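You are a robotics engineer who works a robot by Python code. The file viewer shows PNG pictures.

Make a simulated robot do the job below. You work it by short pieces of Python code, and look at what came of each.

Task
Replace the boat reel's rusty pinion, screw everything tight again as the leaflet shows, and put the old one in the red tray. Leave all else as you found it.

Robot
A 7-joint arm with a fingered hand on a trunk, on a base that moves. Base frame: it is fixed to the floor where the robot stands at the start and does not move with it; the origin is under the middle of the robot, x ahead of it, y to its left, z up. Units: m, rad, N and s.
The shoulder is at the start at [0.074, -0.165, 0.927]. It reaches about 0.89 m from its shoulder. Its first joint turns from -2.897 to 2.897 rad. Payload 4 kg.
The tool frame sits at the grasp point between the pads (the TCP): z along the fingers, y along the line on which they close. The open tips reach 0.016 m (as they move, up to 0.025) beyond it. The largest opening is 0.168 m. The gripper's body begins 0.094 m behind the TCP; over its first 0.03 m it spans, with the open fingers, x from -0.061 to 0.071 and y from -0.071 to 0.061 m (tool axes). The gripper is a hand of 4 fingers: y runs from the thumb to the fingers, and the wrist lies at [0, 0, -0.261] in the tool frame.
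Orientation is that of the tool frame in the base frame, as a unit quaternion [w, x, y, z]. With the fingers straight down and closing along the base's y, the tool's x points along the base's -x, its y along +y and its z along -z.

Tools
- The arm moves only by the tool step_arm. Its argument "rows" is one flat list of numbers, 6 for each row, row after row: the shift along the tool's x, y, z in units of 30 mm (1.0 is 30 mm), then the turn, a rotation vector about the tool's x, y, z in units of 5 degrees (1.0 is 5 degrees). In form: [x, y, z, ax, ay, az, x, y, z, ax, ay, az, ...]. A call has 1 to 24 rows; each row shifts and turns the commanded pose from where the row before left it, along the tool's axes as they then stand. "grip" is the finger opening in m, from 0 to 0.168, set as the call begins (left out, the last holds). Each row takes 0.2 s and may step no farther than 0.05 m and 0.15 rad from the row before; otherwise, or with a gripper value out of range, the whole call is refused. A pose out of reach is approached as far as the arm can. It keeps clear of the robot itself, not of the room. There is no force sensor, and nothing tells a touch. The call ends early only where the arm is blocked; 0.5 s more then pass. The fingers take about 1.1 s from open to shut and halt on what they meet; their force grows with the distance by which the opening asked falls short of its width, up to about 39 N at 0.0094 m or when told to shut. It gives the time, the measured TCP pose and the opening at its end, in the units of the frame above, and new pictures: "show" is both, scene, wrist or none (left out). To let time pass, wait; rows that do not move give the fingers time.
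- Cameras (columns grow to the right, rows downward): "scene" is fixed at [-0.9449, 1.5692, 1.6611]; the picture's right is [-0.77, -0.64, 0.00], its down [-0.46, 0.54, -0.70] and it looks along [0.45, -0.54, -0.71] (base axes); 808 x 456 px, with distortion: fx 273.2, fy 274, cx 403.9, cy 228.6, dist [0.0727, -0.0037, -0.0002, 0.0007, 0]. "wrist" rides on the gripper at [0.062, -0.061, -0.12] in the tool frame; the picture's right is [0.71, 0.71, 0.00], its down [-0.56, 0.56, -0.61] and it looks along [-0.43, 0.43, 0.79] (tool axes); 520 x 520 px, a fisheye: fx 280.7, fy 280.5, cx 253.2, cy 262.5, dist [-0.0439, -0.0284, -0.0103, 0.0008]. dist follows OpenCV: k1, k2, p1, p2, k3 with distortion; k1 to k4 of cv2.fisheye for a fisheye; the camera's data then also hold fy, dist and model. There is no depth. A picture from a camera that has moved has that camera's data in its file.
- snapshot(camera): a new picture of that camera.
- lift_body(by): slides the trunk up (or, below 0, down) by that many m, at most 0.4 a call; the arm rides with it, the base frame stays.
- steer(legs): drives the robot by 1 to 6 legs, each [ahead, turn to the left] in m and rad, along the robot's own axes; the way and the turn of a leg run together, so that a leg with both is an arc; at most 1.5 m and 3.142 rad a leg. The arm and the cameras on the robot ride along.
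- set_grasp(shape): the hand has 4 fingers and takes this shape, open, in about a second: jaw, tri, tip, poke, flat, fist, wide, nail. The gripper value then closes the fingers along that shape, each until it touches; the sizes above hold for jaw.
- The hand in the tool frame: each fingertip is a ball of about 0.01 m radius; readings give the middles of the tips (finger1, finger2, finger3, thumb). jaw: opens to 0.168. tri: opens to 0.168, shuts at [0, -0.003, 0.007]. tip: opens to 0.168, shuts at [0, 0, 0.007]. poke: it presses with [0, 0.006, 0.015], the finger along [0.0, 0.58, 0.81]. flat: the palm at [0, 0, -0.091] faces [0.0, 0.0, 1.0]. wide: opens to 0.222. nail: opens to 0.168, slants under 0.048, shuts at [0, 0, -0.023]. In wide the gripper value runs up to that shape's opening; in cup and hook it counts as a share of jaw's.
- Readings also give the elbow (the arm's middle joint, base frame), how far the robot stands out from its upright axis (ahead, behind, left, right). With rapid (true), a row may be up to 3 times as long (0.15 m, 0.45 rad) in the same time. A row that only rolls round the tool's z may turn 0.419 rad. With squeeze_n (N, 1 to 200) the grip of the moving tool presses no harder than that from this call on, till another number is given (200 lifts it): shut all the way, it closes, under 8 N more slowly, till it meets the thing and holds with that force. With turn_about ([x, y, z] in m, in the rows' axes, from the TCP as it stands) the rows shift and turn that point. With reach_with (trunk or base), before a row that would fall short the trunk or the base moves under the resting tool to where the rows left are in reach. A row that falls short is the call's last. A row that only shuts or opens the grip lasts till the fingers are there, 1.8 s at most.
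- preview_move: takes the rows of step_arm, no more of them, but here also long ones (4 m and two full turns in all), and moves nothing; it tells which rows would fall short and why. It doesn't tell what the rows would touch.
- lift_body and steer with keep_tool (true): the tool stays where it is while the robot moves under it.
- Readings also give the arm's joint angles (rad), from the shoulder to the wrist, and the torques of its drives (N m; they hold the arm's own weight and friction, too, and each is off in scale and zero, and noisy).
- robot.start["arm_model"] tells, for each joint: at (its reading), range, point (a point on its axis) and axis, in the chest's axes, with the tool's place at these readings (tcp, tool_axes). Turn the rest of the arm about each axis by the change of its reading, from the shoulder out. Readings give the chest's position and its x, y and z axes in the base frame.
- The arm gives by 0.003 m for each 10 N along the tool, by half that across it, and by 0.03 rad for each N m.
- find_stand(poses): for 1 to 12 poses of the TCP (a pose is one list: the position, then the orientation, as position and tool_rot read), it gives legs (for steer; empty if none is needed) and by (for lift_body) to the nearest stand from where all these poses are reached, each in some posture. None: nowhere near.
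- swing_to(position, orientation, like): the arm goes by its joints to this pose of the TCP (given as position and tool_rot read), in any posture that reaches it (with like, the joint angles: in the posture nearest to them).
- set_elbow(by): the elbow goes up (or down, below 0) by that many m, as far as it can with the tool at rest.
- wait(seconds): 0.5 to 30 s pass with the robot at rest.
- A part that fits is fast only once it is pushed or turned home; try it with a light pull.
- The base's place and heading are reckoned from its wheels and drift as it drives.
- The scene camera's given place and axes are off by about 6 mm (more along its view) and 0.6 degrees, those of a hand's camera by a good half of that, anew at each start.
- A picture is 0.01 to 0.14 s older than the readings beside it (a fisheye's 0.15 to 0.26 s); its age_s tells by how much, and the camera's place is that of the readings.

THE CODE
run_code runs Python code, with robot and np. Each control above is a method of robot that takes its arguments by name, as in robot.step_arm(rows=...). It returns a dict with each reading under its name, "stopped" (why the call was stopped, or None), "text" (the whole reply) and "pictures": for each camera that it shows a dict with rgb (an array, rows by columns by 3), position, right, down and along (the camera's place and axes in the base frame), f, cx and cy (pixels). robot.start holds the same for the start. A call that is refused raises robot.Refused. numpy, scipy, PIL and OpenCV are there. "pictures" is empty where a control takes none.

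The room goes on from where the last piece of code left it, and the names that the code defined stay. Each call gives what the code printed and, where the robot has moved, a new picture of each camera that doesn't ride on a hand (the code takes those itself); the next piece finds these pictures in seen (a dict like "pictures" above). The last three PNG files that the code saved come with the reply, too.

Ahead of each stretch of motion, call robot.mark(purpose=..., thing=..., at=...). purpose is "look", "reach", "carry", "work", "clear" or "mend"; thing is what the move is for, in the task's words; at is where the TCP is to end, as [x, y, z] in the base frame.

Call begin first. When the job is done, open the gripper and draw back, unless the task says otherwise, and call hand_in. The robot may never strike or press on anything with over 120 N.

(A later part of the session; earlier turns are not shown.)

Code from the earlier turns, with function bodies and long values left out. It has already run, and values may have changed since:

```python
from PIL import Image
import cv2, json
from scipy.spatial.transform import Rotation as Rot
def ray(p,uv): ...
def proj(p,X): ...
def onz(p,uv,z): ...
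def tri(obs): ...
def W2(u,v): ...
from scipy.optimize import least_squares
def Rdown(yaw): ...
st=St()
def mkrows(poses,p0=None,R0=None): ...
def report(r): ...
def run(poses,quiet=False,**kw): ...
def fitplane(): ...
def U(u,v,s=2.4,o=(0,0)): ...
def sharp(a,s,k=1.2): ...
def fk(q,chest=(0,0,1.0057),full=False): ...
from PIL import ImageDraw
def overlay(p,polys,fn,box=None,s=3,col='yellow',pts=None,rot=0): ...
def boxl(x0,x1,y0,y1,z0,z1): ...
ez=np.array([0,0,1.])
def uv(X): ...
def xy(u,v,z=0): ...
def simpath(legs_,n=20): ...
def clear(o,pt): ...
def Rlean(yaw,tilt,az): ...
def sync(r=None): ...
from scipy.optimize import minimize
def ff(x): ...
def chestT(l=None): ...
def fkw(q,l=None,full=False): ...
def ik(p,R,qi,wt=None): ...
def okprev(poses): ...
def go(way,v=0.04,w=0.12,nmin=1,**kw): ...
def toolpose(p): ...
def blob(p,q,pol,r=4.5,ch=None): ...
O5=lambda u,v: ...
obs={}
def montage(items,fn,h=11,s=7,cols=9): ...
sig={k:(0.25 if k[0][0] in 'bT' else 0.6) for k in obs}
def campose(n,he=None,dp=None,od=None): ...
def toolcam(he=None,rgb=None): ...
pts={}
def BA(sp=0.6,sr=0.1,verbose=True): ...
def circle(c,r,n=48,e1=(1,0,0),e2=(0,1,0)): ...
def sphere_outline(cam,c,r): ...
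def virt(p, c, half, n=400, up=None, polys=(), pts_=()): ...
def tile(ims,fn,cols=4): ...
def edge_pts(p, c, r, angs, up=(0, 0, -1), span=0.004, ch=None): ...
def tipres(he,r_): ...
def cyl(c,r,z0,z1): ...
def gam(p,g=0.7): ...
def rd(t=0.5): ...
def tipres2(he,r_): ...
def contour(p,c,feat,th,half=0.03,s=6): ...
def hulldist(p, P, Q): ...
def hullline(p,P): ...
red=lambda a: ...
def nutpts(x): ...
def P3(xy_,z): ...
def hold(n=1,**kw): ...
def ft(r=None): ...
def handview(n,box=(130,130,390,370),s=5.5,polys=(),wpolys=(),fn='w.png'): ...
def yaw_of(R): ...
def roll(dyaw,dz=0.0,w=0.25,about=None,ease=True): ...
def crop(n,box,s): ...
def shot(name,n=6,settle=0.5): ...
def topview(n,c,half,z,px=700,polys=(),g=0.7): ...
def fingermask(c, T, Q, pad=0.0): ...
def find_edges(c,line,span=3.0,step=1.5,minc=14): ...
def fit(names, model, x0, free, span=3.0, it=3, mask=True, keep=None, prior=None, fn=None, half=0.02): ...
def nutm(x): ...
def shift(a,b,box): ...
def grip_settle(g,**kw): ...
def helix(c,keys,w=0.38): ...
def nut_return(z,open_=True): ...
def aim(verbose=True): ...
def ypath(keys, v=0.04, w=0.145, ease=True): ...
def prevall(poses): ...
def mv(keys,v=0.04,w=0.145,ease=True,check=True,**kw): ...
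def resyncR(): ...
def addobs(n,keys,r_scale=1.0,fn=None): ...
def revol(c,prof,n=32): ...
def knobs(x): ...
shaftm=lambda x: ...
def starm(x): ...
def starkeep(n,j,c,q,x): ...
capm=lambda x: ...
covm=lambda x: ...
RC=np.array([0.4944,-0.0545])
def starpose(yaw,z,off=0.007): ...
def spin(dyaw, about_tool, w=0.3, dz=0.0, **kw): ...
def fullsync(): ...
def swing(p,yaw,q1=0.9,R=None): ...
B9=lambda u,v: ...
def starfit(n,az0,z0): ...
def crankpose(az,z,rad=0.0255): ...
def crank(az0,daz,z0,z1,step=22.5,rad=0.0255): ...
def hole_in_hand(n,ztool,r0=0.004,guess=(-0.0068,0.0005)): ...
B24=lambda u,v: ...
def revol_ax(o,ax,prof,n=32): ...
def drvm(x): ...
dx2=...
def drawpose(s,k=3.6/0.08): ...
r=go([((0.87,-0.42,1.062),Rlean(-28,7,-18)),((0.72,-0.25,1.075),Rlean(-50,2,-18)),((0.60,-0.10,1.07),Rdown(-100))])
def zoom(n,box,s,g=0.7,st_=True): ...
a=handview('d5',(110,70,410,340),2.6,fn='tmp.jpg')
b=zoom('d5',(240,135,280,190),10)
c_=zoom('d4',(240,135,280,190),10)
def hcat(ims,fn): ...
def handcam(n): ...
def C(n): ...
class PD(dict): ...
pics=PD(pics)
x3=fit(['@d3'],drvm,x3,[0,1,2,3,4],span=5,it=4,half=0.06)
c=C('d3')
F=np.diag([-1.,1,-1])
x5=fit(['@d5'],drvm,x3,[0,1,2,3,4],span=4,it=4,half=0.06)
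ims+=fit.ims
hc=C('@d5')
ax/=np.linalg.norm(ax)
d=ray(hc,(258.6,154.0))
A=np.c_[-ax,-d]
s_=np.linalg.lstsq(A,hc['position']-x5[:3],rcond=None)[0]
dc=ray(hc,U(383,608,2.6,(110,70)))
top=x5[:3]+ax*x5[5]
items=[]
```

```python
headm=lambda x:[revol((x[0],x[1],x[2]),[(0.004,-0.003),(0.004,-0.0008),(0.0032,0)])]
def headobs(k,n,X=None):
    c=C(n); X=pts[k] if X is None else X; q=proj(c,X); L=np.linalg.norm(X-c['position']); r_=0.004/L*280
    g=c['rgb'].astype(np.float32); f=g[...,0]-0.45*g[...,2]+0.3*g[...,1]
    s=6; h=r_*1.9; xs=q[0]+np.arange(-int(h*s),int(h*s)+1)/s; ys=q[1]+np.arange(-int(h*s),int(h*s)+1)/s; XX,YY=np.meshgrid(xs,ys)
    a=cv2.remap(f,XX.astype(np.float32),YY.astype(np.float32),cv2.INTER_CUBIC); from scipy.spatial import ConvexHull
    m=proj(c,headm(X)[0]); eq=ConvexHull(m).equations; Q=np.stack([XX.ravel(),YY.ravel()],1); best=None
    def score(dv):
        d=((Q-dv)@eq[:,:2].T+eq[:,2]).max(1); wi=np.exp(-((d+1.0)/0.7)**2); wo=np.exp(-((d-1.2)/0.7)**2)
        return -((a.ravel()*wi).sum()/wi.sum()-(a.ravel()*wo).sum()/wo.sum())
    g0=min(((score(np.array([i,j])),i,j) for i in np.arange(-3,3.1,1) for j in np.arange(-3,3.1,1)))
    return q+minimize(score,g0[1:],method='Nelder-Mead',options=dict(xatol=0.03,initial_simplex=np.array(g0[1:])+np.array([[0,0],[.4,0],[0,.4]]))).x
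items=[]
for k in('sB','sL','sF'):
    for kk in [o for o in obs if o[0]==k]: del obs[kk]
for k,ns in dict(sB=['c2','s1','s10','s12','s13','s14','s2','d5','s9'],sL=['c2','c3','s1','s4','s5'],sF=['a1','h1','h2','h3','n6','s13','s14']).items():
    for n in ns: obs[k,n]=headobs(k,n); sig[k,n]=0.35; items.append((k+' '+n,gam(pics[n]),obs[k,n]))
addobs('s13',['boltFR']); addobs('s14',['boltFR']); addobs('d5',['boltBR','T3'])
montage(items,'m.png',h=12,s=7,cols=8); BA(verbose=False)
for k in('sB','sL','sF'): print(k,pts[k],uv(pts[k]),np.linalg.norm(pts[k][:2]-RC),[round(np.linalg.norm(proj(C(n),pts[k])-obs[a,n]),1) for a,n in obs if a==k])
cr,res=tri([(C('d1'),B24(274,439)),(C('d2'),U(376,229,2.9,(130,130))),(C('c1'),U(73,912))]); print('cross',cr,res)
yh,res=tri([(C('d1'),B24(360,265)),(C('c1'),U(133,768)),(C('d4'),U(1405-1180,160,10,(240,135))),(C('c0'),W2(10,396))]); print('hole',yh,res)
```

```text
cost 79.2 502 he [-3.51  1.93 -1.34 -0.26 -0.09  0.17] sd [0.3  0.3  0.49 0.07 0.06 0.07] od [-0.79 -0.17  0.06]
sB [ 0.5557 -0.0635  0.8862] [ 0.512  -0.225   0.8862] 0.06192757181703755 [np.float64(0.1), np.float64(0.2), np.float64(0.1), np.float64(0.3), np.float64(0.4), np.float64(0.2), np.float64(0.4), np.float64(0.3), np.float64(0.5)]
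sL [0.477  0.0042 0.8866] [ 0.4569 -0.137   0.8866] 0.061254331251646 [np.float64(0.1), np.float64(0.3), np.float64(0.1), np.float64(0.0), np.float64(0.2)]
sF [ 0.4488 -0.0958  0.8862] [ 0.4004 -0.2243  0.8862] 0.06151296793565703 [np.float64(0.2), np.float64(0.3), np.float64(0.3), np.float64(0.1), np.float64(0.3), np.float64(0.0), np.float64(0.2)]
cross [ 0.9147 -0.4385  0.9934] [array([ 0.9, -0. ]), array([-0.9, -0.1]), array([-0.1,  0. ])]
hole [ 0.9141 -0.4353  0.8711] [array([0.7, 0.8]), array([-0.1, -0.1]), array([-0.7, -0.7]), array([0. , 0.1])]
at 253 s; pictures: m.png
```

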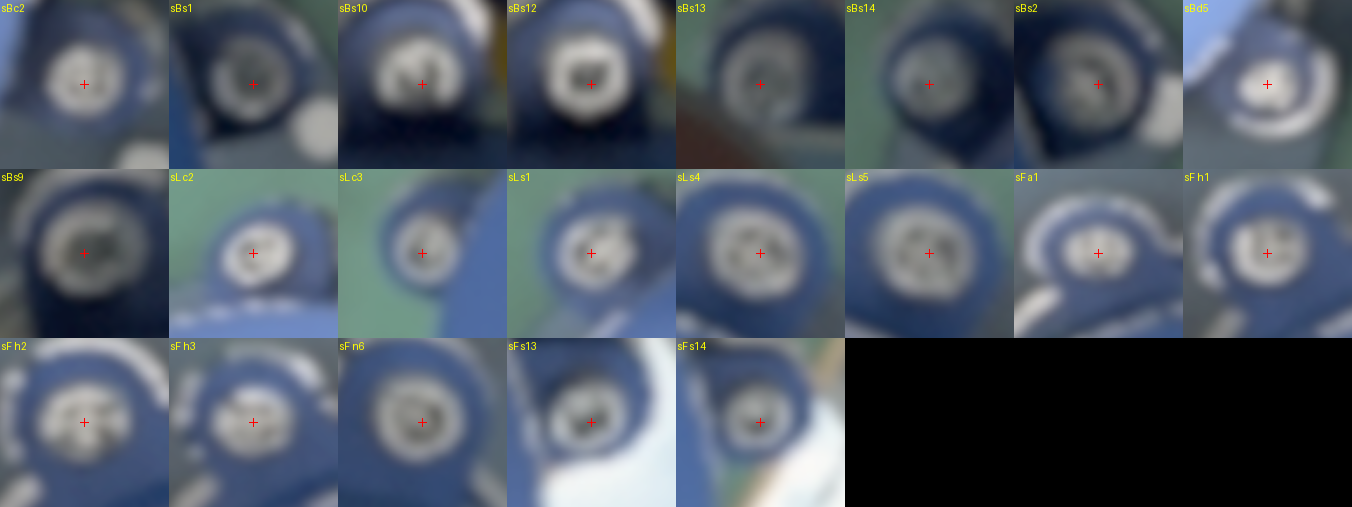

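```python
c=C('d3'); Xc=onz(c,U(586,854,4,(110,90)),0.9934); zc=(F@(c['Rt'].T@(Xc-c['tcp'])))[2]; print('cross world',Xc,'cross height in hand',zc)
def dark_centroid(n,q,r=9):
    g=pics[n]['rgb'][...,0].astype(float); x0,y0=int(round(q[0])),int(round(q[1])); a=g[y0-r:y0+r+1,x0-r-4:x0+r+5]
    w=np.clip(np.percentile(a,70)*0.75-a,0,None); Y,X=np.mgrid[y0-r:y0+r+1,x0-r-4:x0+r+5]; return np.array([(w*X).sum(),(w*Y).sum()])/w.sum()
def driver_in_hand(n,qc,qt=None,zc=0.034,szc=0.001,L=None):
    hc=C('@'+n); qc=dark_centroid(n,qc)
    # ferrule arc: yellow outline nearest the top of the picture
    rgb=pics[n]['rgb'].astype(np.float32); yl=(rgb[...,0]+rgb[...,1])/2-rgb[...,2]; Q=[]
    row=yl[150:215,235:285]; th=0.5*(np.percentile(row[:12],50)+np.percentile(row,97))
    for x in range(240,282):
        col=yl[160:200,x]; i=np.argmax(col>th)
        if col[i]>th and i>0: Q.append((x,160+i-1+(th-col[i-1])/(col[i]-col[i-1])))
    Q=np.array(Q); Q=Q[Q[:,1]<Q[:,1].min()+7]
    def geo(x):
        ax=np.array([x[3],x[4],1]); ax/=np.linalg.norm(ax); return np.array(x[:3]),ax
    def f(x):
        top,ax=geo(x); o=[(proj(hc,top)-qc)/0.4,[(top[2]-zc)/szc]]
        o.append(hulldist(hc,revol_ax(top-ax*0.0987,ax,[(0.0111,0),(0.0111,0.014)],64),Q)/1.5)
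        if qt is not None: o.append((proj(hc,top-ax*x[5])-qt)/0.4)
        o.append([(x[5]-(L or 0.18))/(0.0005 if L else 0.05)])
        return np.concatenate(o)
    s=least_squares(f,[0.003,0.005,zc,0.03,0.03,0.18],x_scale=[1e-3]*3+[1e-2]*2+[1e-3]); top,ax=geo(s.x)
    print(n,'top',top,'lean',ax[:2],'L',round(s.x[5],4),'tip',top-ax*s.x[5],'at grip',top-ax*(top[2]+0.006)/ax[2],'rms',np.std(s.fun).round(2)); return top,ax,s.x[5]
top,ax,L=driver_in_hand('d3',U(586,854,4,(110,90)),zc=zc)
pw_=lambda X:c['tcp']+c['Rt']@F@X; print('shaft at the mouth',pw_(top-ax*0.1225),yh)
top,ax,L=driver_in_hand('d5',U(383,608,2.6,(110,70)),np.array([258.6,154.0]),zc=zc)
```

```text
cross world [ 0.9174 -0.4338  0.9934] cross height in hand 0.03339424374265545
d3 top [0.0067 0.0064 0.0334] lean [0.1007 0.0353] L 0.18 tip [-0.0114  0.0001 -0.1456] at grip [ 0.0027  0.005  -0.006 ] rms 0.12
shaft at the mouth [ 0.9133 -0.4345  0.871 ] [ 0.9141 -0.4353  0.8711]
d5 top [0.0069 0.0072 0.0334] lean [0.0887 0.0569] L 0.1778 tip [-0.0089 -0.0029 -0.1434] at grip [ 0.0034  0.005  -0.006 ] rms 0.09
at 253 s; pictures: none, as the robot has not moved
```

```python
drv=dict(top=top,ax=ax,L=L); tipT=F@(top-ax*L); axT=F@ax; qtip=np.array([258.6,154.0])
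rayT=ray(toolcam(),qtip)
def Rupright(yaw,axT):
    R=Rdown(yaw); a=R@axT; v=np.cross(a,ez); return Rot.from_rotvec(v/np.linalg.norm(v)*np.arcsin(np.linalg.norm(v))).as_matrix()@R
R1=Rupright(-188,axT); S_=pts['sB']; dW=R1@rayT; print(dW)
pre=S_-dW*0.02-R1@tipT
robot.mark(purpose='reach',thing='the back cover screw, with the screwdriver',at=[float(x) for x in S_-R1@tipT])
aim(); r=go([(P3(pre,1.072),Rupright(-160,axT)),(P3(pre,1.062),R1),(pre,R1)],v=0.012,w=0.14); st.yaw=-188; print(r['joint angles'])
p=shot('d6',12); report(st.last); ft()
def tipview(n,k,s=14,half=22):
    c=C(n); q=proj(c,pts[k]); box=(int(q[0])-half,int(q[1])-half,int(q[0])+half,int(q[1])+half+8)
    im=zoom(n,box,s); d=ImageDraw.Draw(im); to=lambda q:tuple((np.array(q)+.5-box[:2])*s-.5)
    for qq,col in((q,'red'),(qtip,'cyan')):
        x,y=to(qq); d.line([(x-6,y),(x+6,y)],fill=col); d.line([(x,y-6),(x,y+6)],fill=col)
    im.box=box; return im
hcat([handview('d6',(110,70,410,340),2.6,fn='tmp.jpg'),tipview('d6','sB')],'w.png')
```

```text
[-0.2963 -0.222  -0.9289]
  aim-tracked mm [-0.1 -0.3  0. ]
t 256.3 pos [0.566, -0.0546, 1.0471] err mm [-0.2 -0.2 -1.3] rot err deg [-0.06  0.2   0.07] grip 0.025 stopped None
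[-0.058, -0.88, -0.157, 2.072, -0.14, 1.326, 2.59]
t 256.8 pos [0.566, -0.0545, 1.0472] err mm [-0.2 -0.1 -1.2] rot err deg [ 0.04 -0.03  0.07] grip 0.025 stopped None
  tips mm [[19.9, -0.2, 6.3], [-0.3, 23.7, 6.1], [-22.8, 0.1, 6.7], [-0.3, -16.4, 4.1]] q7 2.59 tq [0.07, 0.13, -9.77, -6.38, -0.11, 0.07, -0.01]
at 257 s; pictures: scene, w.png
```

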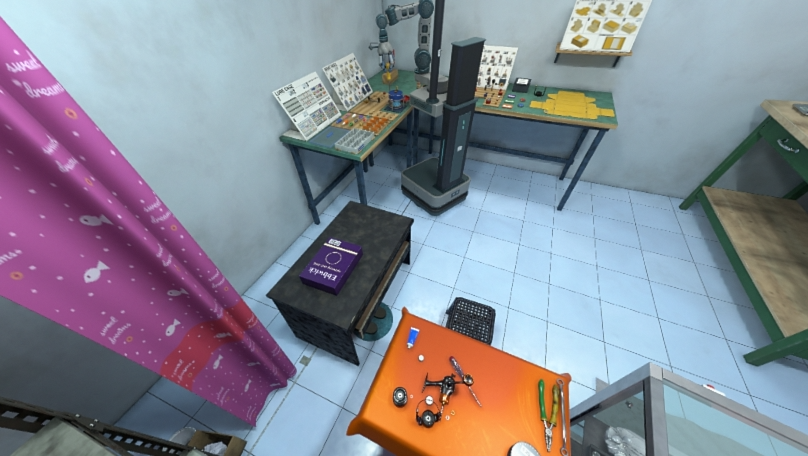

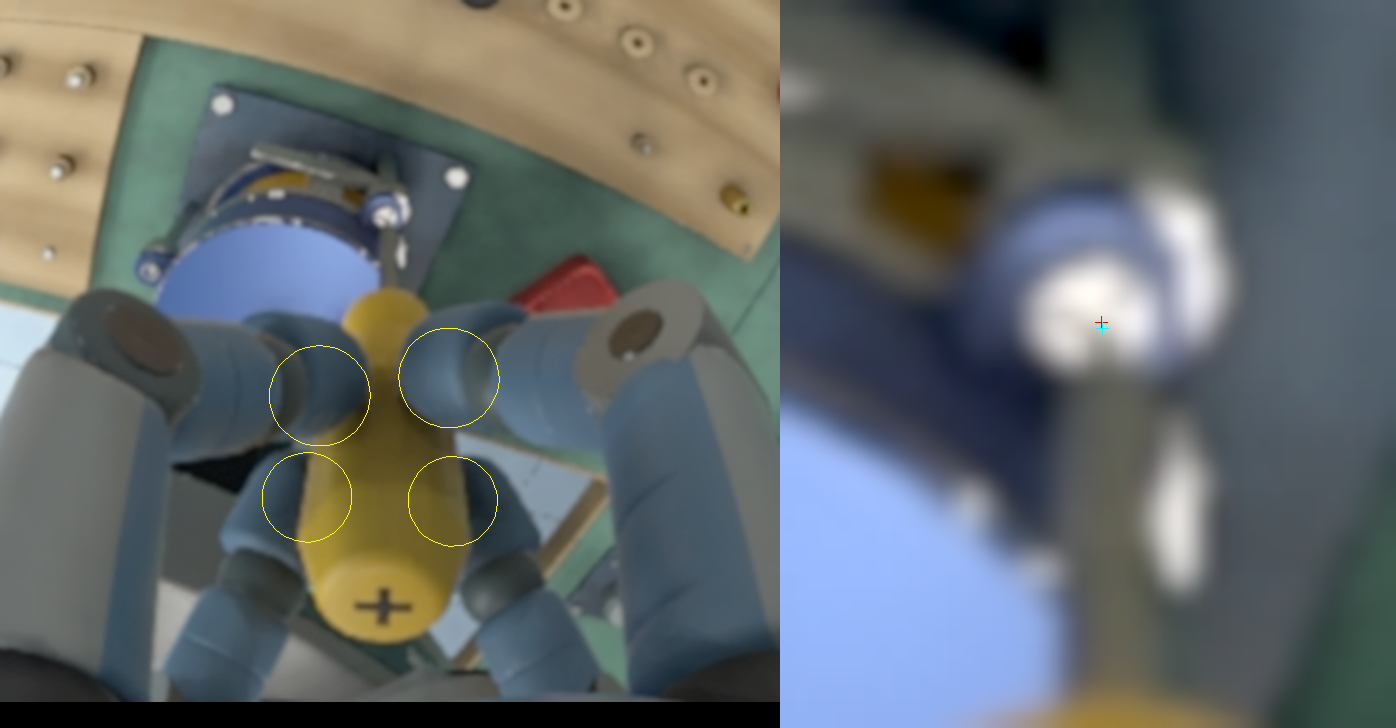

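```python
c=C('d6'); corr=-0.0006*c['right']; corr[2]=0
base=S_-R1@tipT+corr; aim()
def step_to(p,R=None,n=1,**kw):
    R=st.R if R is None else R
    return run([(st.p+(p-st.p)*k/n,st.R@Rot.from_rotvec(Rot.from_matrix(st.R.T@R).as_rotvec()*k/n).as_matrix()) for k in range(1,n+1)],**kw)
for s_,n in((0.005,4),(0.001,2),(-0.003,2)):
    r=step_to(base-dW*s_,n=n); ft()
p=shot('d7',12); report(st.last)
hcat([handview('d7',(110,70,410,340),2.6,fn='tmp.jpg'),tipview('d7','sB')],'w.png')
```

```text
aim-tracked mm [ 0.2 -0.4  0.2]
t 258.0 pos [0.5631, -0.0578, 1.038] err mm [ 1.7 -0.6  3.5] rot err deg [ 0.15 -0.04  0.07] grip 0.024 stopped None
  tips mm [[15.9, 0.2, 3.9], [0.1, 21.7, 4.1], [-18.3, -0.6, 4.2], [-0.3, -13.0, 2.7]] q7 2.585 tq [-0.08, -0.22, -6.91, -4.77, -0.05, -0.01, -0.02]
t 258.7 pos [0.5606, -0.0575, 1.0386] err mm [0.4 0.6 7.9] rot err deg [ 0.15 -0.16  0.07] grip 0.0248 stopped None
  tips mm [[15.9, 0.2, 3.9], [0.1, 21.7, 4.1], [-18.3, -0.6, 4.2], [-0.3, -13.0, 2.7]] q7 2.581 tq [0.1, -0.28, -3.65, -2.22, -0.01, -0.19, 0.0]
t 259.3 pos [0.5593, -0.0591, 1.036] err mm [ 0.3 -0.1  9. ] rot err deg [ 0.14 -0.27  0.19] grip 0.0247 stopped None
  tips mm [[15.0, 0.3, 3.9], [0.1, 21.7, 4.1], [-18.3, -0.6, 4.2], [0.9, -12.3, 2.7]] q7 2.578 tq [-0.24, 0.46, 1.04, 0.07, 0.02, -0.5, -0.05]
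t 259.8 pos [0.5595, -0.0591, 1.0355] err mm [ 0.5 -0.1  8.5] rot err deg [ 0.03 -0.15  0.08] grip 0.0247 stopped None
at 260 s; pictures: scene, w.png
```

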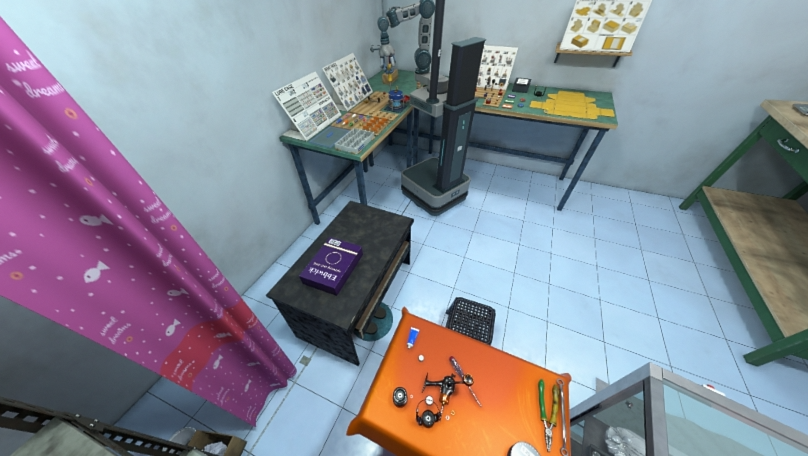

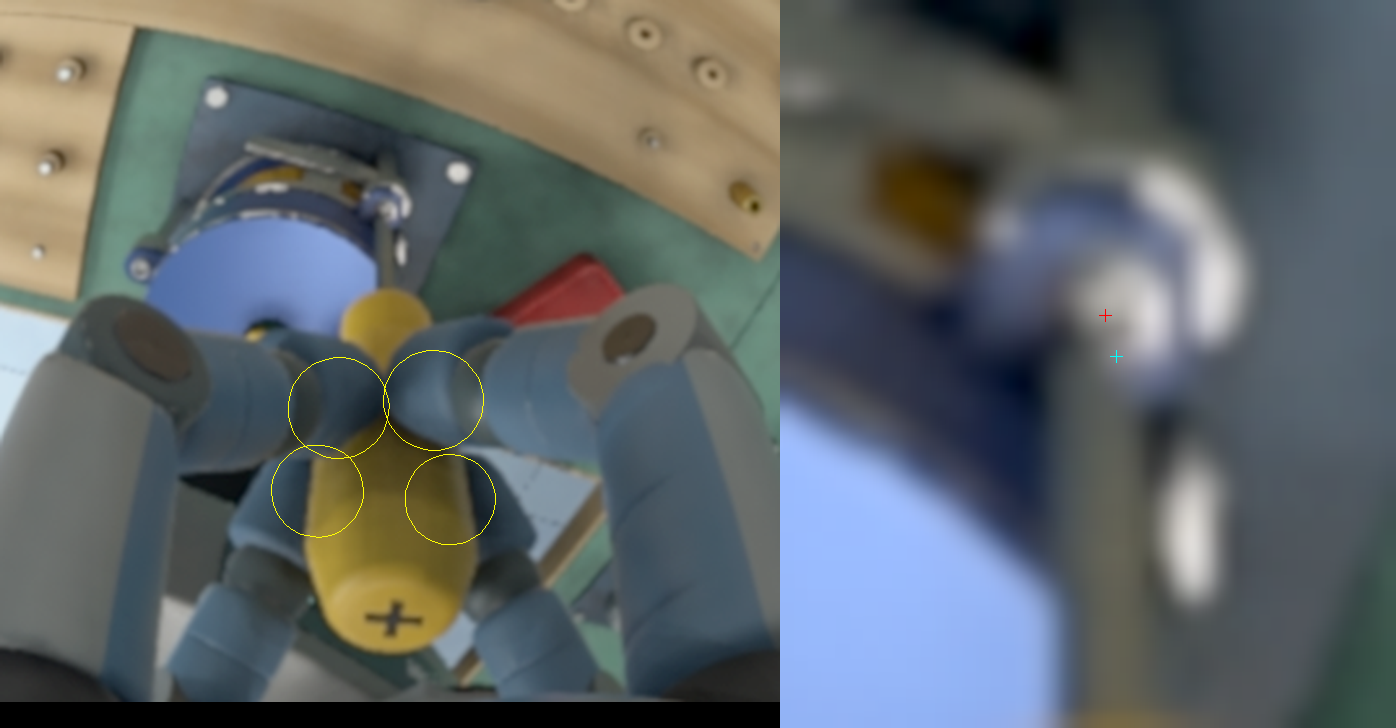

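```python
robot.mark(purpose='mend',thing='the screwdriver tip: reseat it in the back screw',at=[0.562,-0.057,1.046])
aim(); m=np.array(st.last['position']); r=step_to(m+[0.001,0.001,0.012],n=3); ft()
p=shot('d8',12); report(st.last); ft()
hcat([handview('d8',(110,70,410,340),2.6,fn='tmp.jpg'),tipview('d8','sB')],'w.png')
```

```text
aim-tracked mm [-0.2 -1.4  1.1]
t 261.1 pos [0.562, -0.0578, 1.0456] err mm [ 1.5  0.3 -1.9] rot err deg [ 0.04 -0.03  0.19] grip 0.0241 stopped None
  tips mm [[15.0, 0.3, 3.9], [-1.0, 26.1, 6.9], [-15.6, -0.5, 2.3], [-0.2, -9.5, 2.0]] q7 2.594 tq [0.07, -0.1, -9.24, -6.08, -0.19, 0.01, -0.01]
t 261.6 pos [0.5618, -0.0578, 1.0454] err mm [ 1.3  0.3 -2.1] rot err deg [ 0.04 -0.03  0.19] grip 0.0241 stopped None
  tips mm [[15.0, 0.3, 3.9], [-1.0, 26.1, 6.9], [-15.6, -0.5, 2.3], [-0.2, -9.5, 2.0]] q7 2.594 tq [0.2, 0.17, -9.14, -6.4, -0.13, 0.09, -0.03]
at 262 s; pictures: scene, w.png
```

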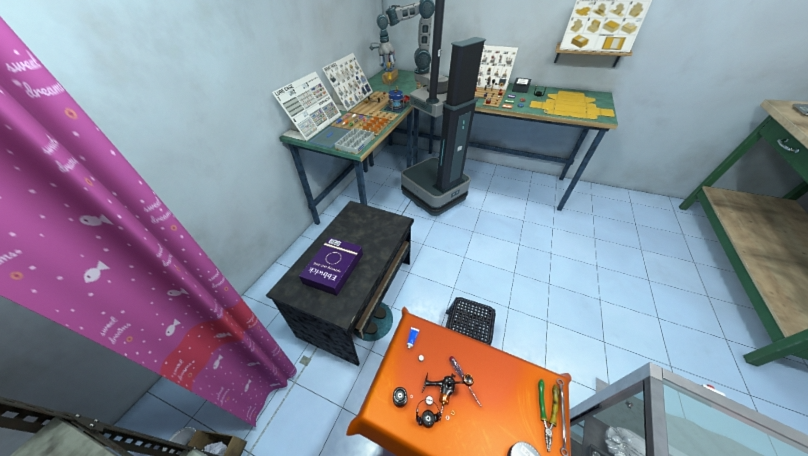

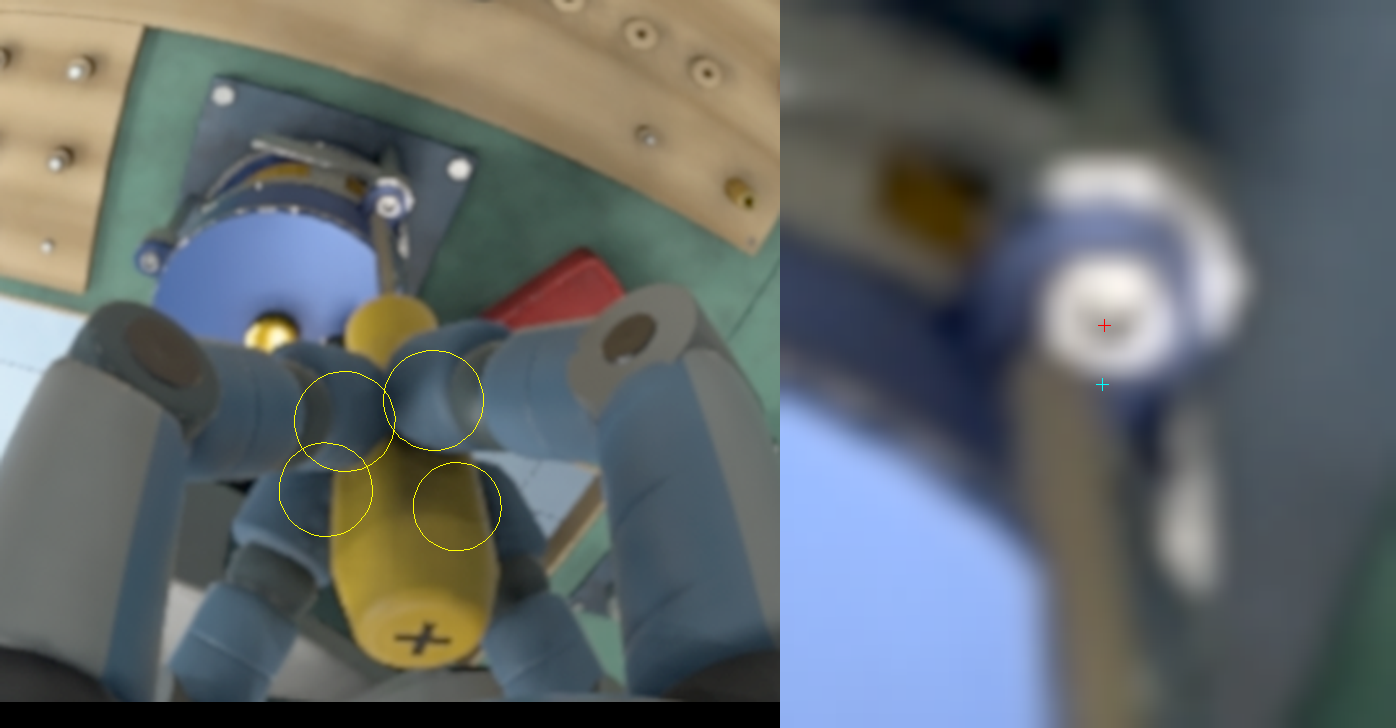

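```python
im=tipview('d8','sB'); box=im.box; print(box)
qc8=U(423,637,2.6,(110,70))
for zc_ in (0.034,0.037):
    top,ax,L=driver_in_hand('d8',qc8,None,zc=zc_,L=0.189); print('  predicted tip px',proj(C('@d8'),top-ax*L))
qt=U(1035-780,330,14,box[:2]); print(qt)
top,ax,L=driver_in_hand('d8',qc8,qt,zc=0.036,szc=0.003,L=0.189)
top5,ax5,L5=driver_in_hand('d5',U(383,608,2.6,(110,70)),np.array([258.6,154.0]),zc=0.0334,szc=0.003,L=0.189)
hc=C('@d8'); 
ims=[overlay(gam(hc,0.6),[hullline(hc,revol_ax(top-ax*L,ax,[(0.0005,0),(0.0025,0.005),(0.0025,0.09)])),hullline(hc,revol_ax(top-ax*0.0987,ax,[(0.0111,0),(0.0111,0.014)]))],'tmp.jpg',(235,135,285,200),12),
 overlay(gam(hc,0.6),[],'tmp.jpg',(235,135,285,200),12)]
hcat(ims,'w.png')
```

```text
(236, 127, 280, 179)
d8 top [0.0068 0.0178 0.034 ] lean [0.0916 0.1415] L 0.189 tip [-0.0105 -0.0089 -0.1523] at grip [ 0.0031  0.0121 -0.006 ] rms 0.26
  predicted tip px [255.2925 146.6384]
d8 top [0.0046 0.0152 0.037 ] lean [0.075  0.1212] L 0.189 tip [-0.0096 -0.0077 -0.1501] at grip [ 0.0013  0.0099 -0.006 ] rms 0.25
  predicted tip px [255.5015 148.5574]
(253.75, 150.10714285714286)
d8 top [0.0031 0.0135 0.0389] lean [0.0576 0.1134] L 0.189 tip [-0.0078 -0.008  -0.1485] at grip [ 0.0005  0.0083 -0.006 ] rms 0.44
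d5 top [0.0023 0.0025 0.0396] lean [0.0544 0.0228] L 0.1889 tip [-0.008  -0.0018 -0.149 ] at grip [-0.0002  0.0014 -0.006 ] rms 0.37
at 262 s; pictures: w.png
```

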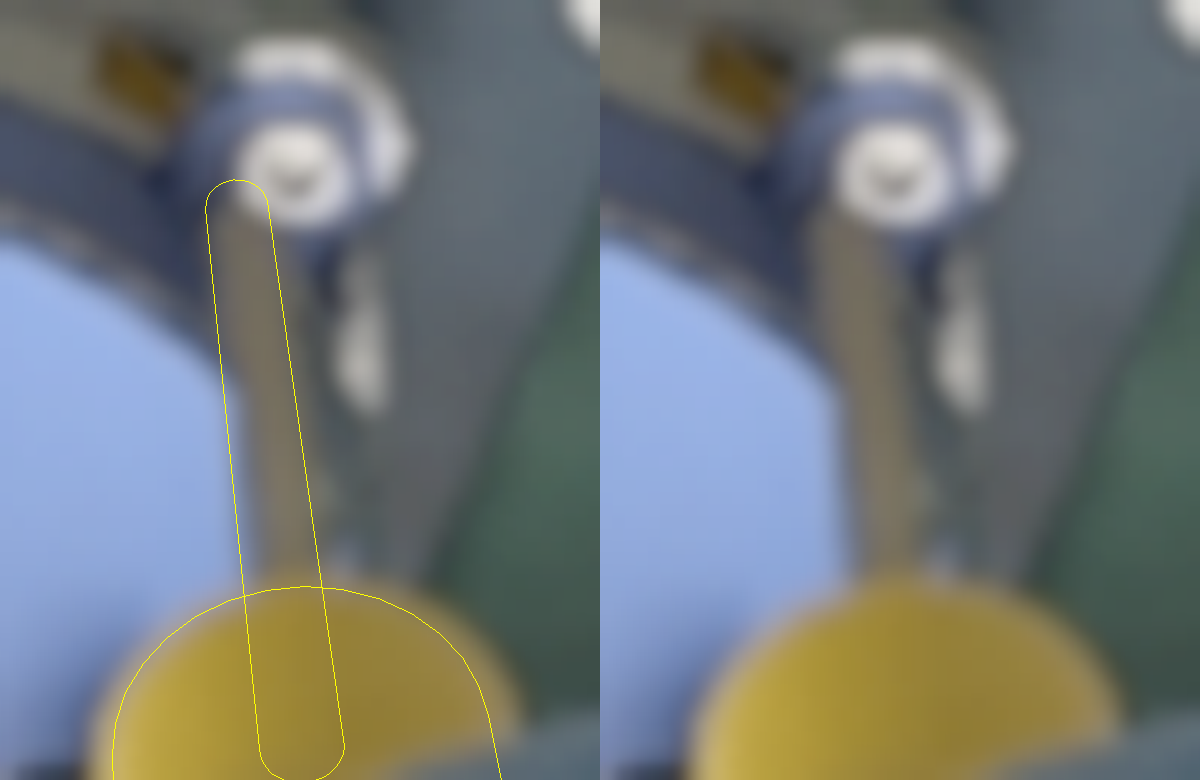

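```python
qtip=np.array([254.6,151.0]); tc=toolcam(); rayT=ray(tc,qtip); tipT=tc['position']+rayT*((0.1495-tc['position'][2])/rayT[2]); axT=F@ax; print(tipT)
resyncR(); aim(); R1=Rupright(-188,axT); dW=R1@rayT
r=step_to(S_-dW*0.0065-R1@tipT,R1,n=4); ft()
p=shot('d9',12); report(st.last)
def tippair(n,k):
    a=tipview(n,k); c=C(n); X=c['tcp']+c['Rt']@tipT; print('tip-screw mm',np.round((X-pts[k])*1000,1),'px',np.round(proj(c,pts[k])-qtip,1)); return a
hcat([handview('d9',(110,70,410,340),2.6,fn='tmp.jpg'),tippair('d9','sB')],'w.png')
```

```text
[ 0.0072 -0.0066  0.1495]
  aim-tracked mm [ 0.1  1.  -1. ]
t 262.9 pos [0.5601, -0.0526, 1.0409] err mm [-0.2 -0.9 -0.8] rot err deg [-0.16 -0.07 -0.04] grip 0.0227 stopped None
  tips mm [[15.0, 0.3, 3.9], [-1.0, 26.1, 6.9], [-15.6, -0.5, 2.3], [-0.2, -9.5, 2.0]] q7 2.519 tq [0.02, -0.23, -9.65, -6.03, 0.09, 0.1, -0.04]
t 263.4 pos [0.5603, -0.0525, 1.0408] err mm [ 0.  -0.8 -0.9] rot err deg [-0.17 -0.08 -0.15] grip 0.0227 stopped None
tip-screw mm [1.6 0.5 5.3] px [-0.9 -0.5]
at 263 s; pictures: scene, w.png
```

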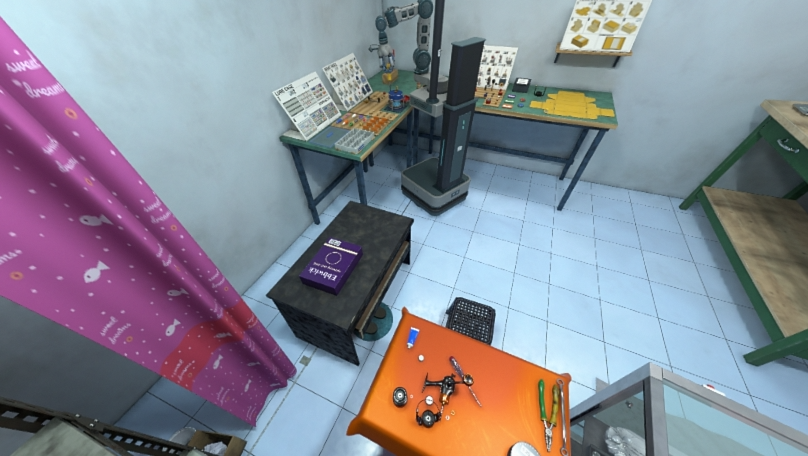

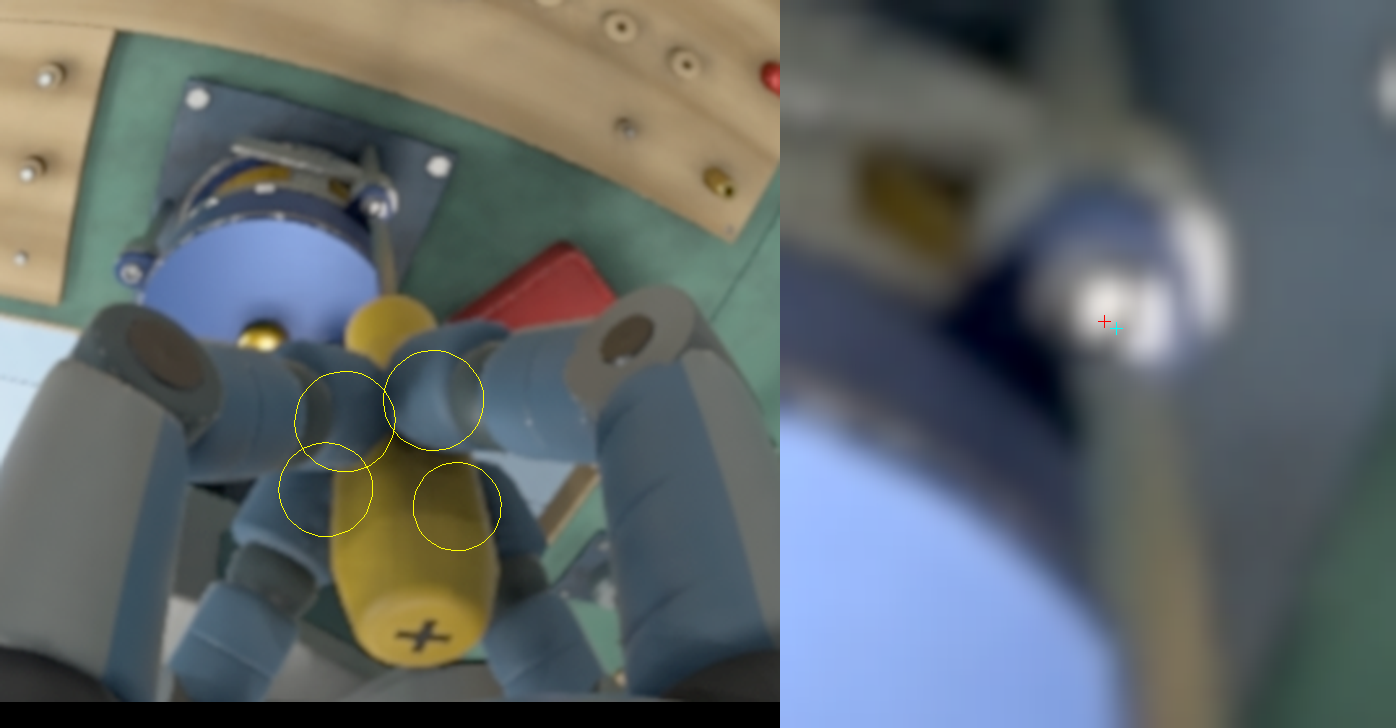

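```python
robot.mark(purpose='work',thing='unscrew the back cover screw',at=[0.5557,-0.0635,1.034])
aim(); r=step_to(st.p+[-0.0012,-0.0008,-0.0045],n=2); ft()
r=step_to(st.p+[0,0,-0.003],n=2); ft()
p=shot('d10',12); report(st.last); ft()
hcat([handview('d10',(110,70,410,340),2.6,fn='tmp.jpg'),tippair('d10','sB')],'w.png')
```

```text
aim-tracked mm [-0.  -0.1  0.3]
t 264.4 pos [0.5597, -0.0517, 1.0378] err mm [0.6 0.8 0.6] rot err deg [-0.17 -0.08 -0.15] grip 0.0227 stopped None
  tips mm [[15.0, 0.3, 3.9], [-1.0, 26.1, 6.9], [-15.6, -0.5, 2.3], [-0.2, -9.5, 2.0]] q7 2.522 tq [-0.24, 0.53, -9.28, -6.47, -0.08, 0.08, 0.02]
t 265.3 pos [0.5595, -0.0522, 1.0344] err mm [0.4 0.3 0.2] rot err deg [-0.17 -0.19 -0.03] grip 0.0227 stopped None
  tips mm [[13.7, -0.2, 3.1], [-0.4, 25.4, 5.8], [-15.6, -0.8, 3.1], [-1.0, -8.0, 2.2]] q7 2.522 tq [-0.55, -0.45, -9.62, -5.8, 0.01, 0.17, -0.05]
t 265.9 pos [0.5595, -0.0522, 1.0345] err mm [0.4 0.3 0.3] rot err deg [-0.17 -0.19 -0.03] grip 0.0227 stopped None
  tips mm [[13.7, -0.2, 3.1], [-0.4, 25.4, 5.8], [-15.6, -0.8, 3.1], [-1.0, -8.0, 2.2]] q7 2.522 tq [0.04, -0.03, -9.07, -6.28, -0.1, 0.15, 0.01]
tip-screw mm [ 1.1  0.3 -1.2] px [-0.4  1.4]
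at 266 s; pictures: scene, w.png
```

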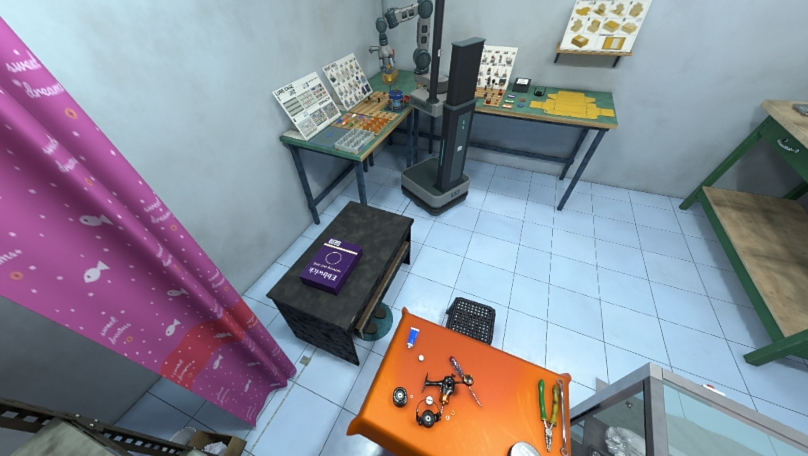

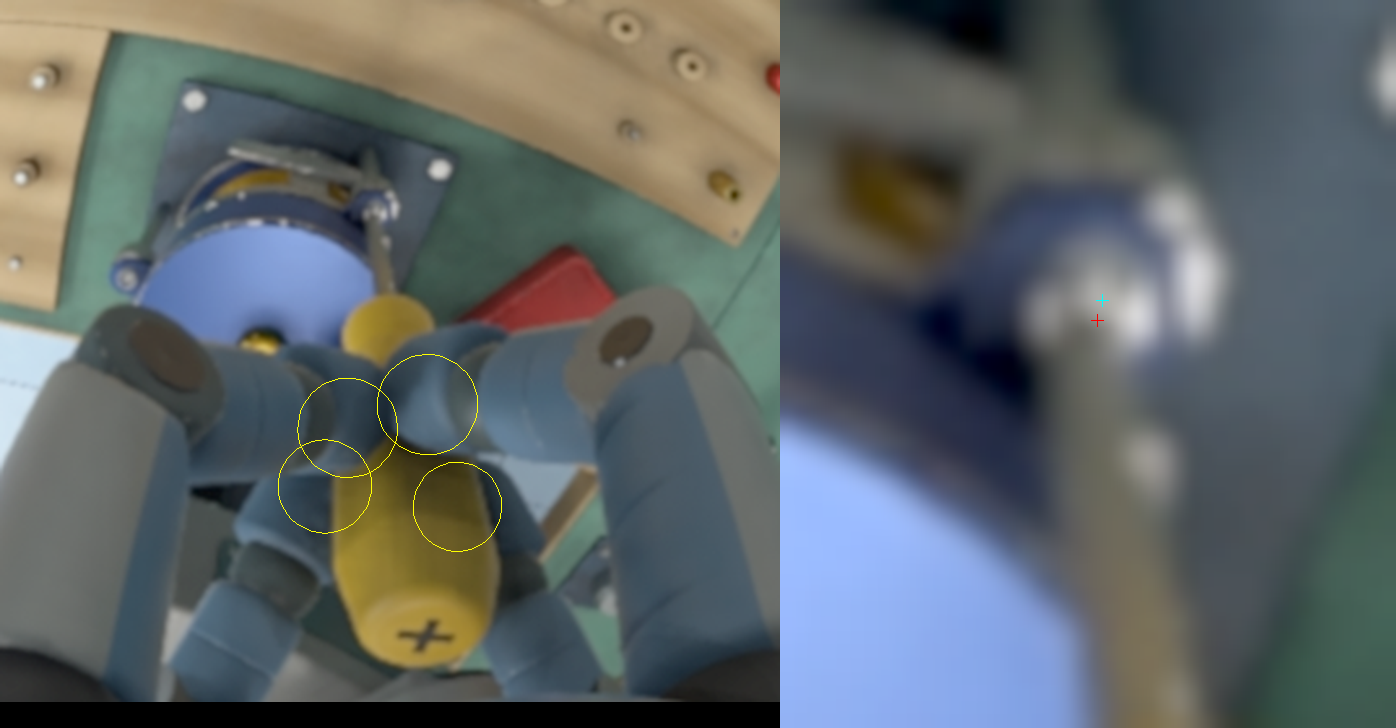

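```python
aim(); r=step_to(st.p+[0,0,-0.003],n=2); ft()
r=run(roll(90,w=0.14,about=S_[:2])); st.yaw+=90; ft()
p=shot('d11',12); report(st.last); ft()
hcat([handview('d11',(110,70,410,340),2.6,fn='tmp.jpg'),tippair('d11','sB')],'w.png')
```

```text
aim-tracked mm [ 0.5 -0.7  0.1]
t 266.8 pos [0.5588, -0.0523, 1.0334] err mm [-0.3  0.2  2.2] rot err deg [-0.19 -0.42 -0.13] grip 0.0222 stopped None
  tips mm [[13.7, -0.2, 3.1], [-0.4, 25.4, 5.8], [-15.5, 0.1, 2.7], [-1.0, -8.0, 2.2]] q7 2.522 tq [-1.05, 0.09, -6.64, -4.87, -0.13, 0.07, -0.03]
t 269.9 pos [0.5457, -0.0595, 1.0333] err mm [1.  0.6 2.1] rot err deg [0.35 0.08 0.05] grip 0.0226 stopped None
  tips mm [[13.7, -0.2, 3.1], [0.1, 24.9, 6.3], [-15.5, 0.1, 2.7], [0.5, -9.1, 2.3]] q7 0.97 tq [0.88, 0.57, -5.48, -4.53, 0.04, 0.22, 0.0]
t 270.5 pos [0.5457, -0.0597, 1.0333] err mm [1.  0.4 2.1] rot err deg [ 0.36  0.08 -0.11] grip 0.0226 stopped None
  tips mm [[13.7, -0.2, 3.1], [0.1, 24.9, 6.3], [-15.5, 0.1, 2.7], [0.5, -9.1, 2.3]] q7 0.97 tq [0.71, 0.18, -5.3, -4.56, 0.1, 0.22, -0.01]
tip-screw mm [-0.4  1.1 -2.2] px [-0.3  1.9]
at 270 s; pictures: scene, w.png
```

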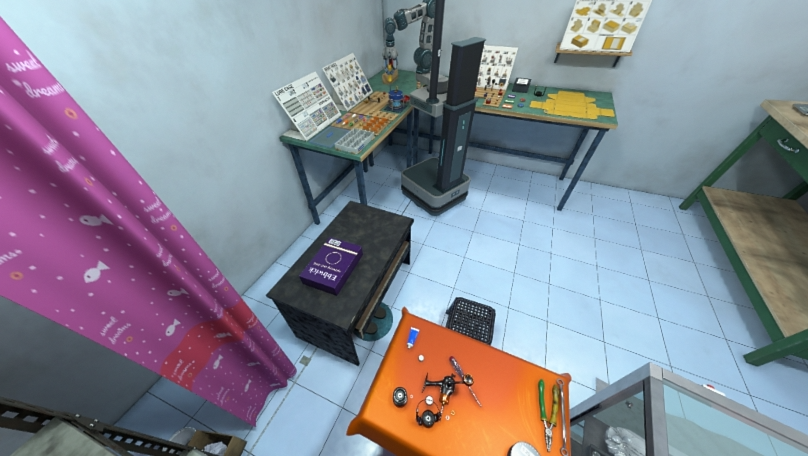

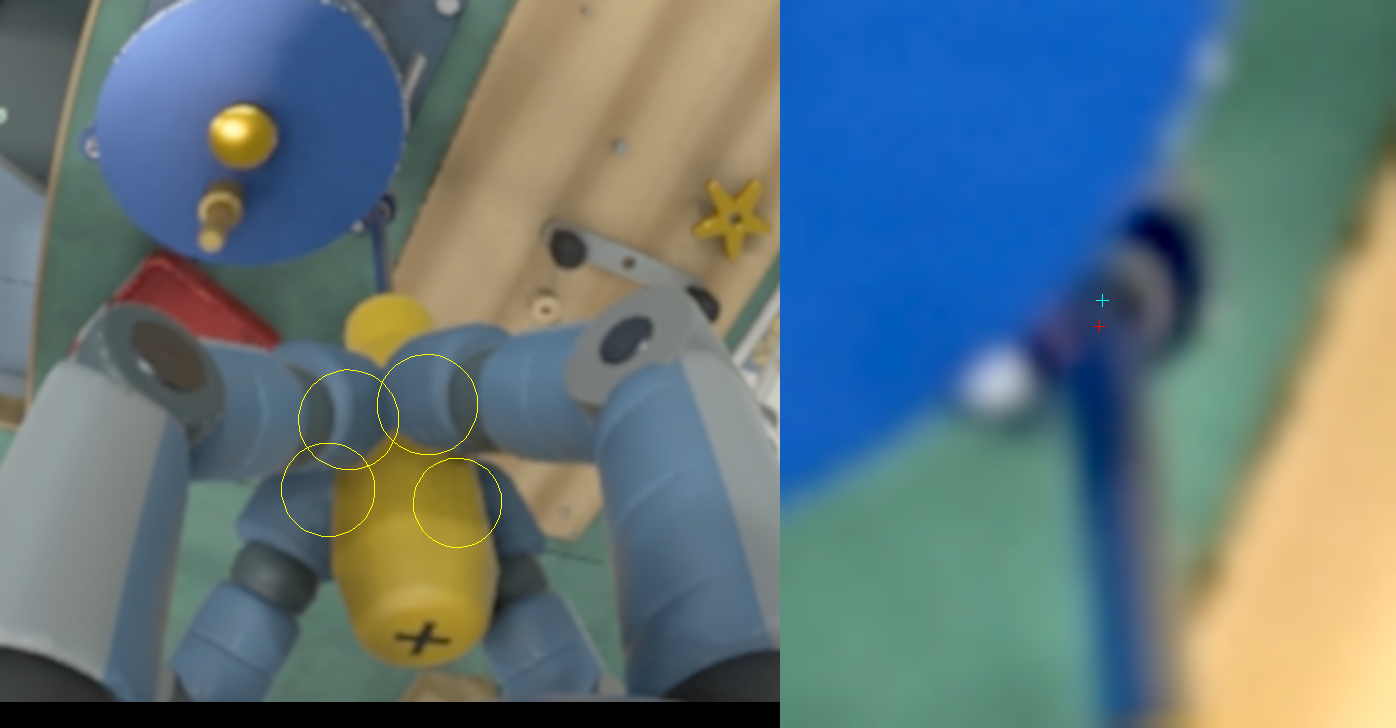

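```python
aim(); print(st.last['joint angles'])
r=step_to(P3(S_,1.037),Rdown(-98),n=3,grip=0.040); st.yaw=-98; ft()
p=shot('d12',8); report(st.last); ft()
qtip=proj(toolcam(),np.array([0,0,0.151])); tipT=np.array([0,0,0.151])
hcat([handview('d12',(110,70,410,380),2.4,fn='tmp.jpg'),tippair('d12','sB')],'w.png')
```

```text
aim-tracked mm [ 0.1 -0.3 -0.1]
[0.002, -1.321, -0.271, 2.234, 0.323, 1.178, 0.97]
t 271.6 pos [0.5554, -0.0645, 1.0385] err mm [-0.3 -1.   1.5] rot err deg [-0.1  -0.24 -0.03] grip 0.0419 stopped None
  tips mm [[28.9, -0.4, 6.5], [-0.1, 32.2, 7.7], [-29.1, 0.3, 6.1], [-0.2, -27.4, 6.0]] q7 1.016 tq [-0.33, 0.15, -8.18, -6.44, -0.06, 0.05, 0.01]
t 272.2 pos [0.5554, -0.065, 1.0382] err mm [-0.3 -1.5  1.2] rot err deg [-0.02 -0.32 -0.03] grip 0.041 stopped None
  tips mm [[28.3, 0.4, 6.7], [0.1, 29.8, 6.9], [-28.6, 0.0, 6.5], [-0.8, -29.0, 5.9]] q7 1.016 tq [-0.26, 0.07, -8.32, -6.37, -0.05, -0.01, 0.01]
tip-screw mm [ 0.8 -1.5  0.6] px [ 0.3 -1.7]
at 272 s; pictures: scene, w.png
```

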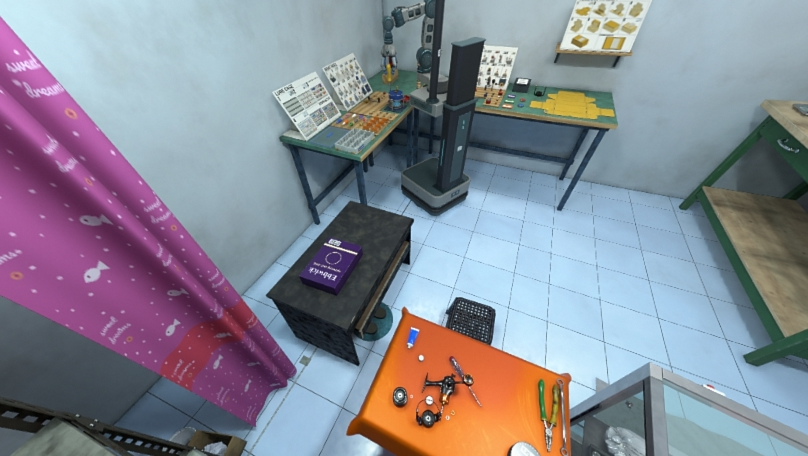

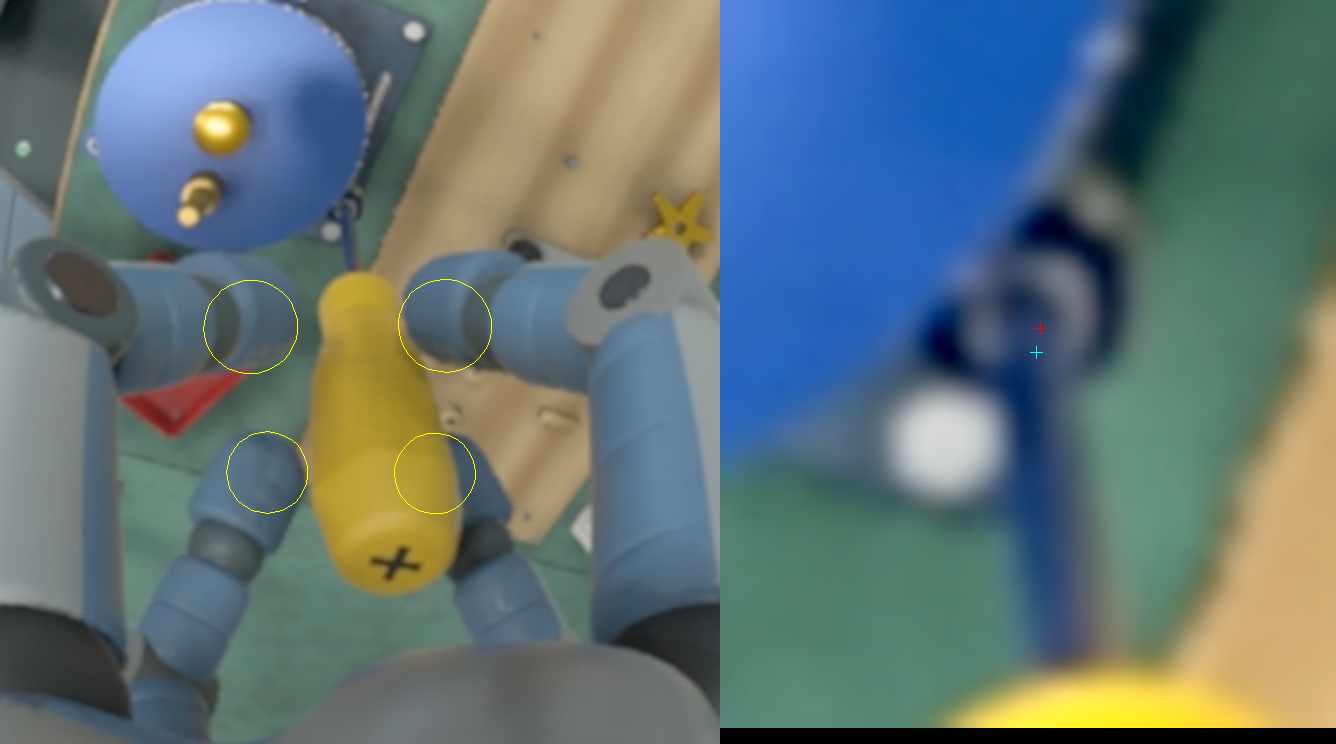

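```python
Y0,Y1=-190,125
def rollto(yaw,w=0.4,dz=0.0,**kw):
    P=roll(yaw-st.yaw,dz=dz,w=w); r=run(P,**kw); st.yaw=yaw
    if 'short by' in r['text']: print(r['text'])
    return r
resyncR(); aim(); r=step_to(P3(S_,1.037),Rdown(-98),quiet=True)
r=rollto(Y0,grip=0.034); ft()
p=shot('d13',4); a=handview('d13',(170,110,350,350),2.8,fn='tmp.jpg')
print(robot.preview_move(rows=mkrows(roll(Y1-Y0,w=0.3)))['text'][:200])
r=grip_settle(0.0,squeeze_n=25); report(r); ft()
p=shot('d14',4,settle=0); b=handview('d14',(170,110,350,350),2.8,fn='tmp.jpg')
r=step_to(st.p+[0,0,-0.004],n=2); ft()
p=shot('d15',4); c_=handview('d15',(170,110,350,350),2.8,fn='tmp.jpg')
hcat([a,b,c_],'w.png')
```

```text
aim-tracked mm [ 0.3 -0.2 -0.2]
t 274.2 pos [0.5563, -0.0624, 1.0372] err mm [0.6 1.1 0.2] rot err deg [-0.11  0.01 -0.1 ] grip 0.0357 stopped None
  tips mm [[20.1, -0.1, 4.3], [0.4, 20.3, 3.7], [-22.2, -0.5, 3.4], [-0.5, -22.3, 4.3]] q7 2.588 tq [0.71, -0.53, -7.01, -6.41, 0.07, -0.09, -0.03]
every row is in reach
fingertips at the last pose, as now bent (base frame): [[0.568, -0.081, 1.033], [0.539, -0.076, 1.033], [0.543, -0.046, 1.033], [0.574, -0.051, 1.033]]
t 275.9 pos [0.5563, -0.0627, 1.0369] err mm [ 0.6  0.8 -0.1] rot err deg [-0.23  0.02  0.24] grip 0.0366 stopped None
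  tips mm [[18.3, -0.5, 4.0], [-0.4, 20.0, 2.6], [-21.0, 0.0, 3.6], [-0.3, -21.6, 2.9]] q7 2.583 tq [0.13, 0.01, -7.56, -6.78, -0.03, -0.11, -0.04]
t 276.5 pos [0.5549, -0.0628, 1.0366] err mm [-0.8  0.7  3.6] rot err deg [-0.24 -0.09  0.24] grip 0.0366 stopped None
  tips mm [[18.5, 0.0, 3.3], [-0.4, 20.0, 2.6], [-21.0, 0.0, 3.6], [-0.3, -21.6, 2.9]] q7 2.583 tq [-0.34, 0.38, -4.63, -4.49, -0.12, -0.28, 0.0]
at 277 s; pictures: scene, w.png
```

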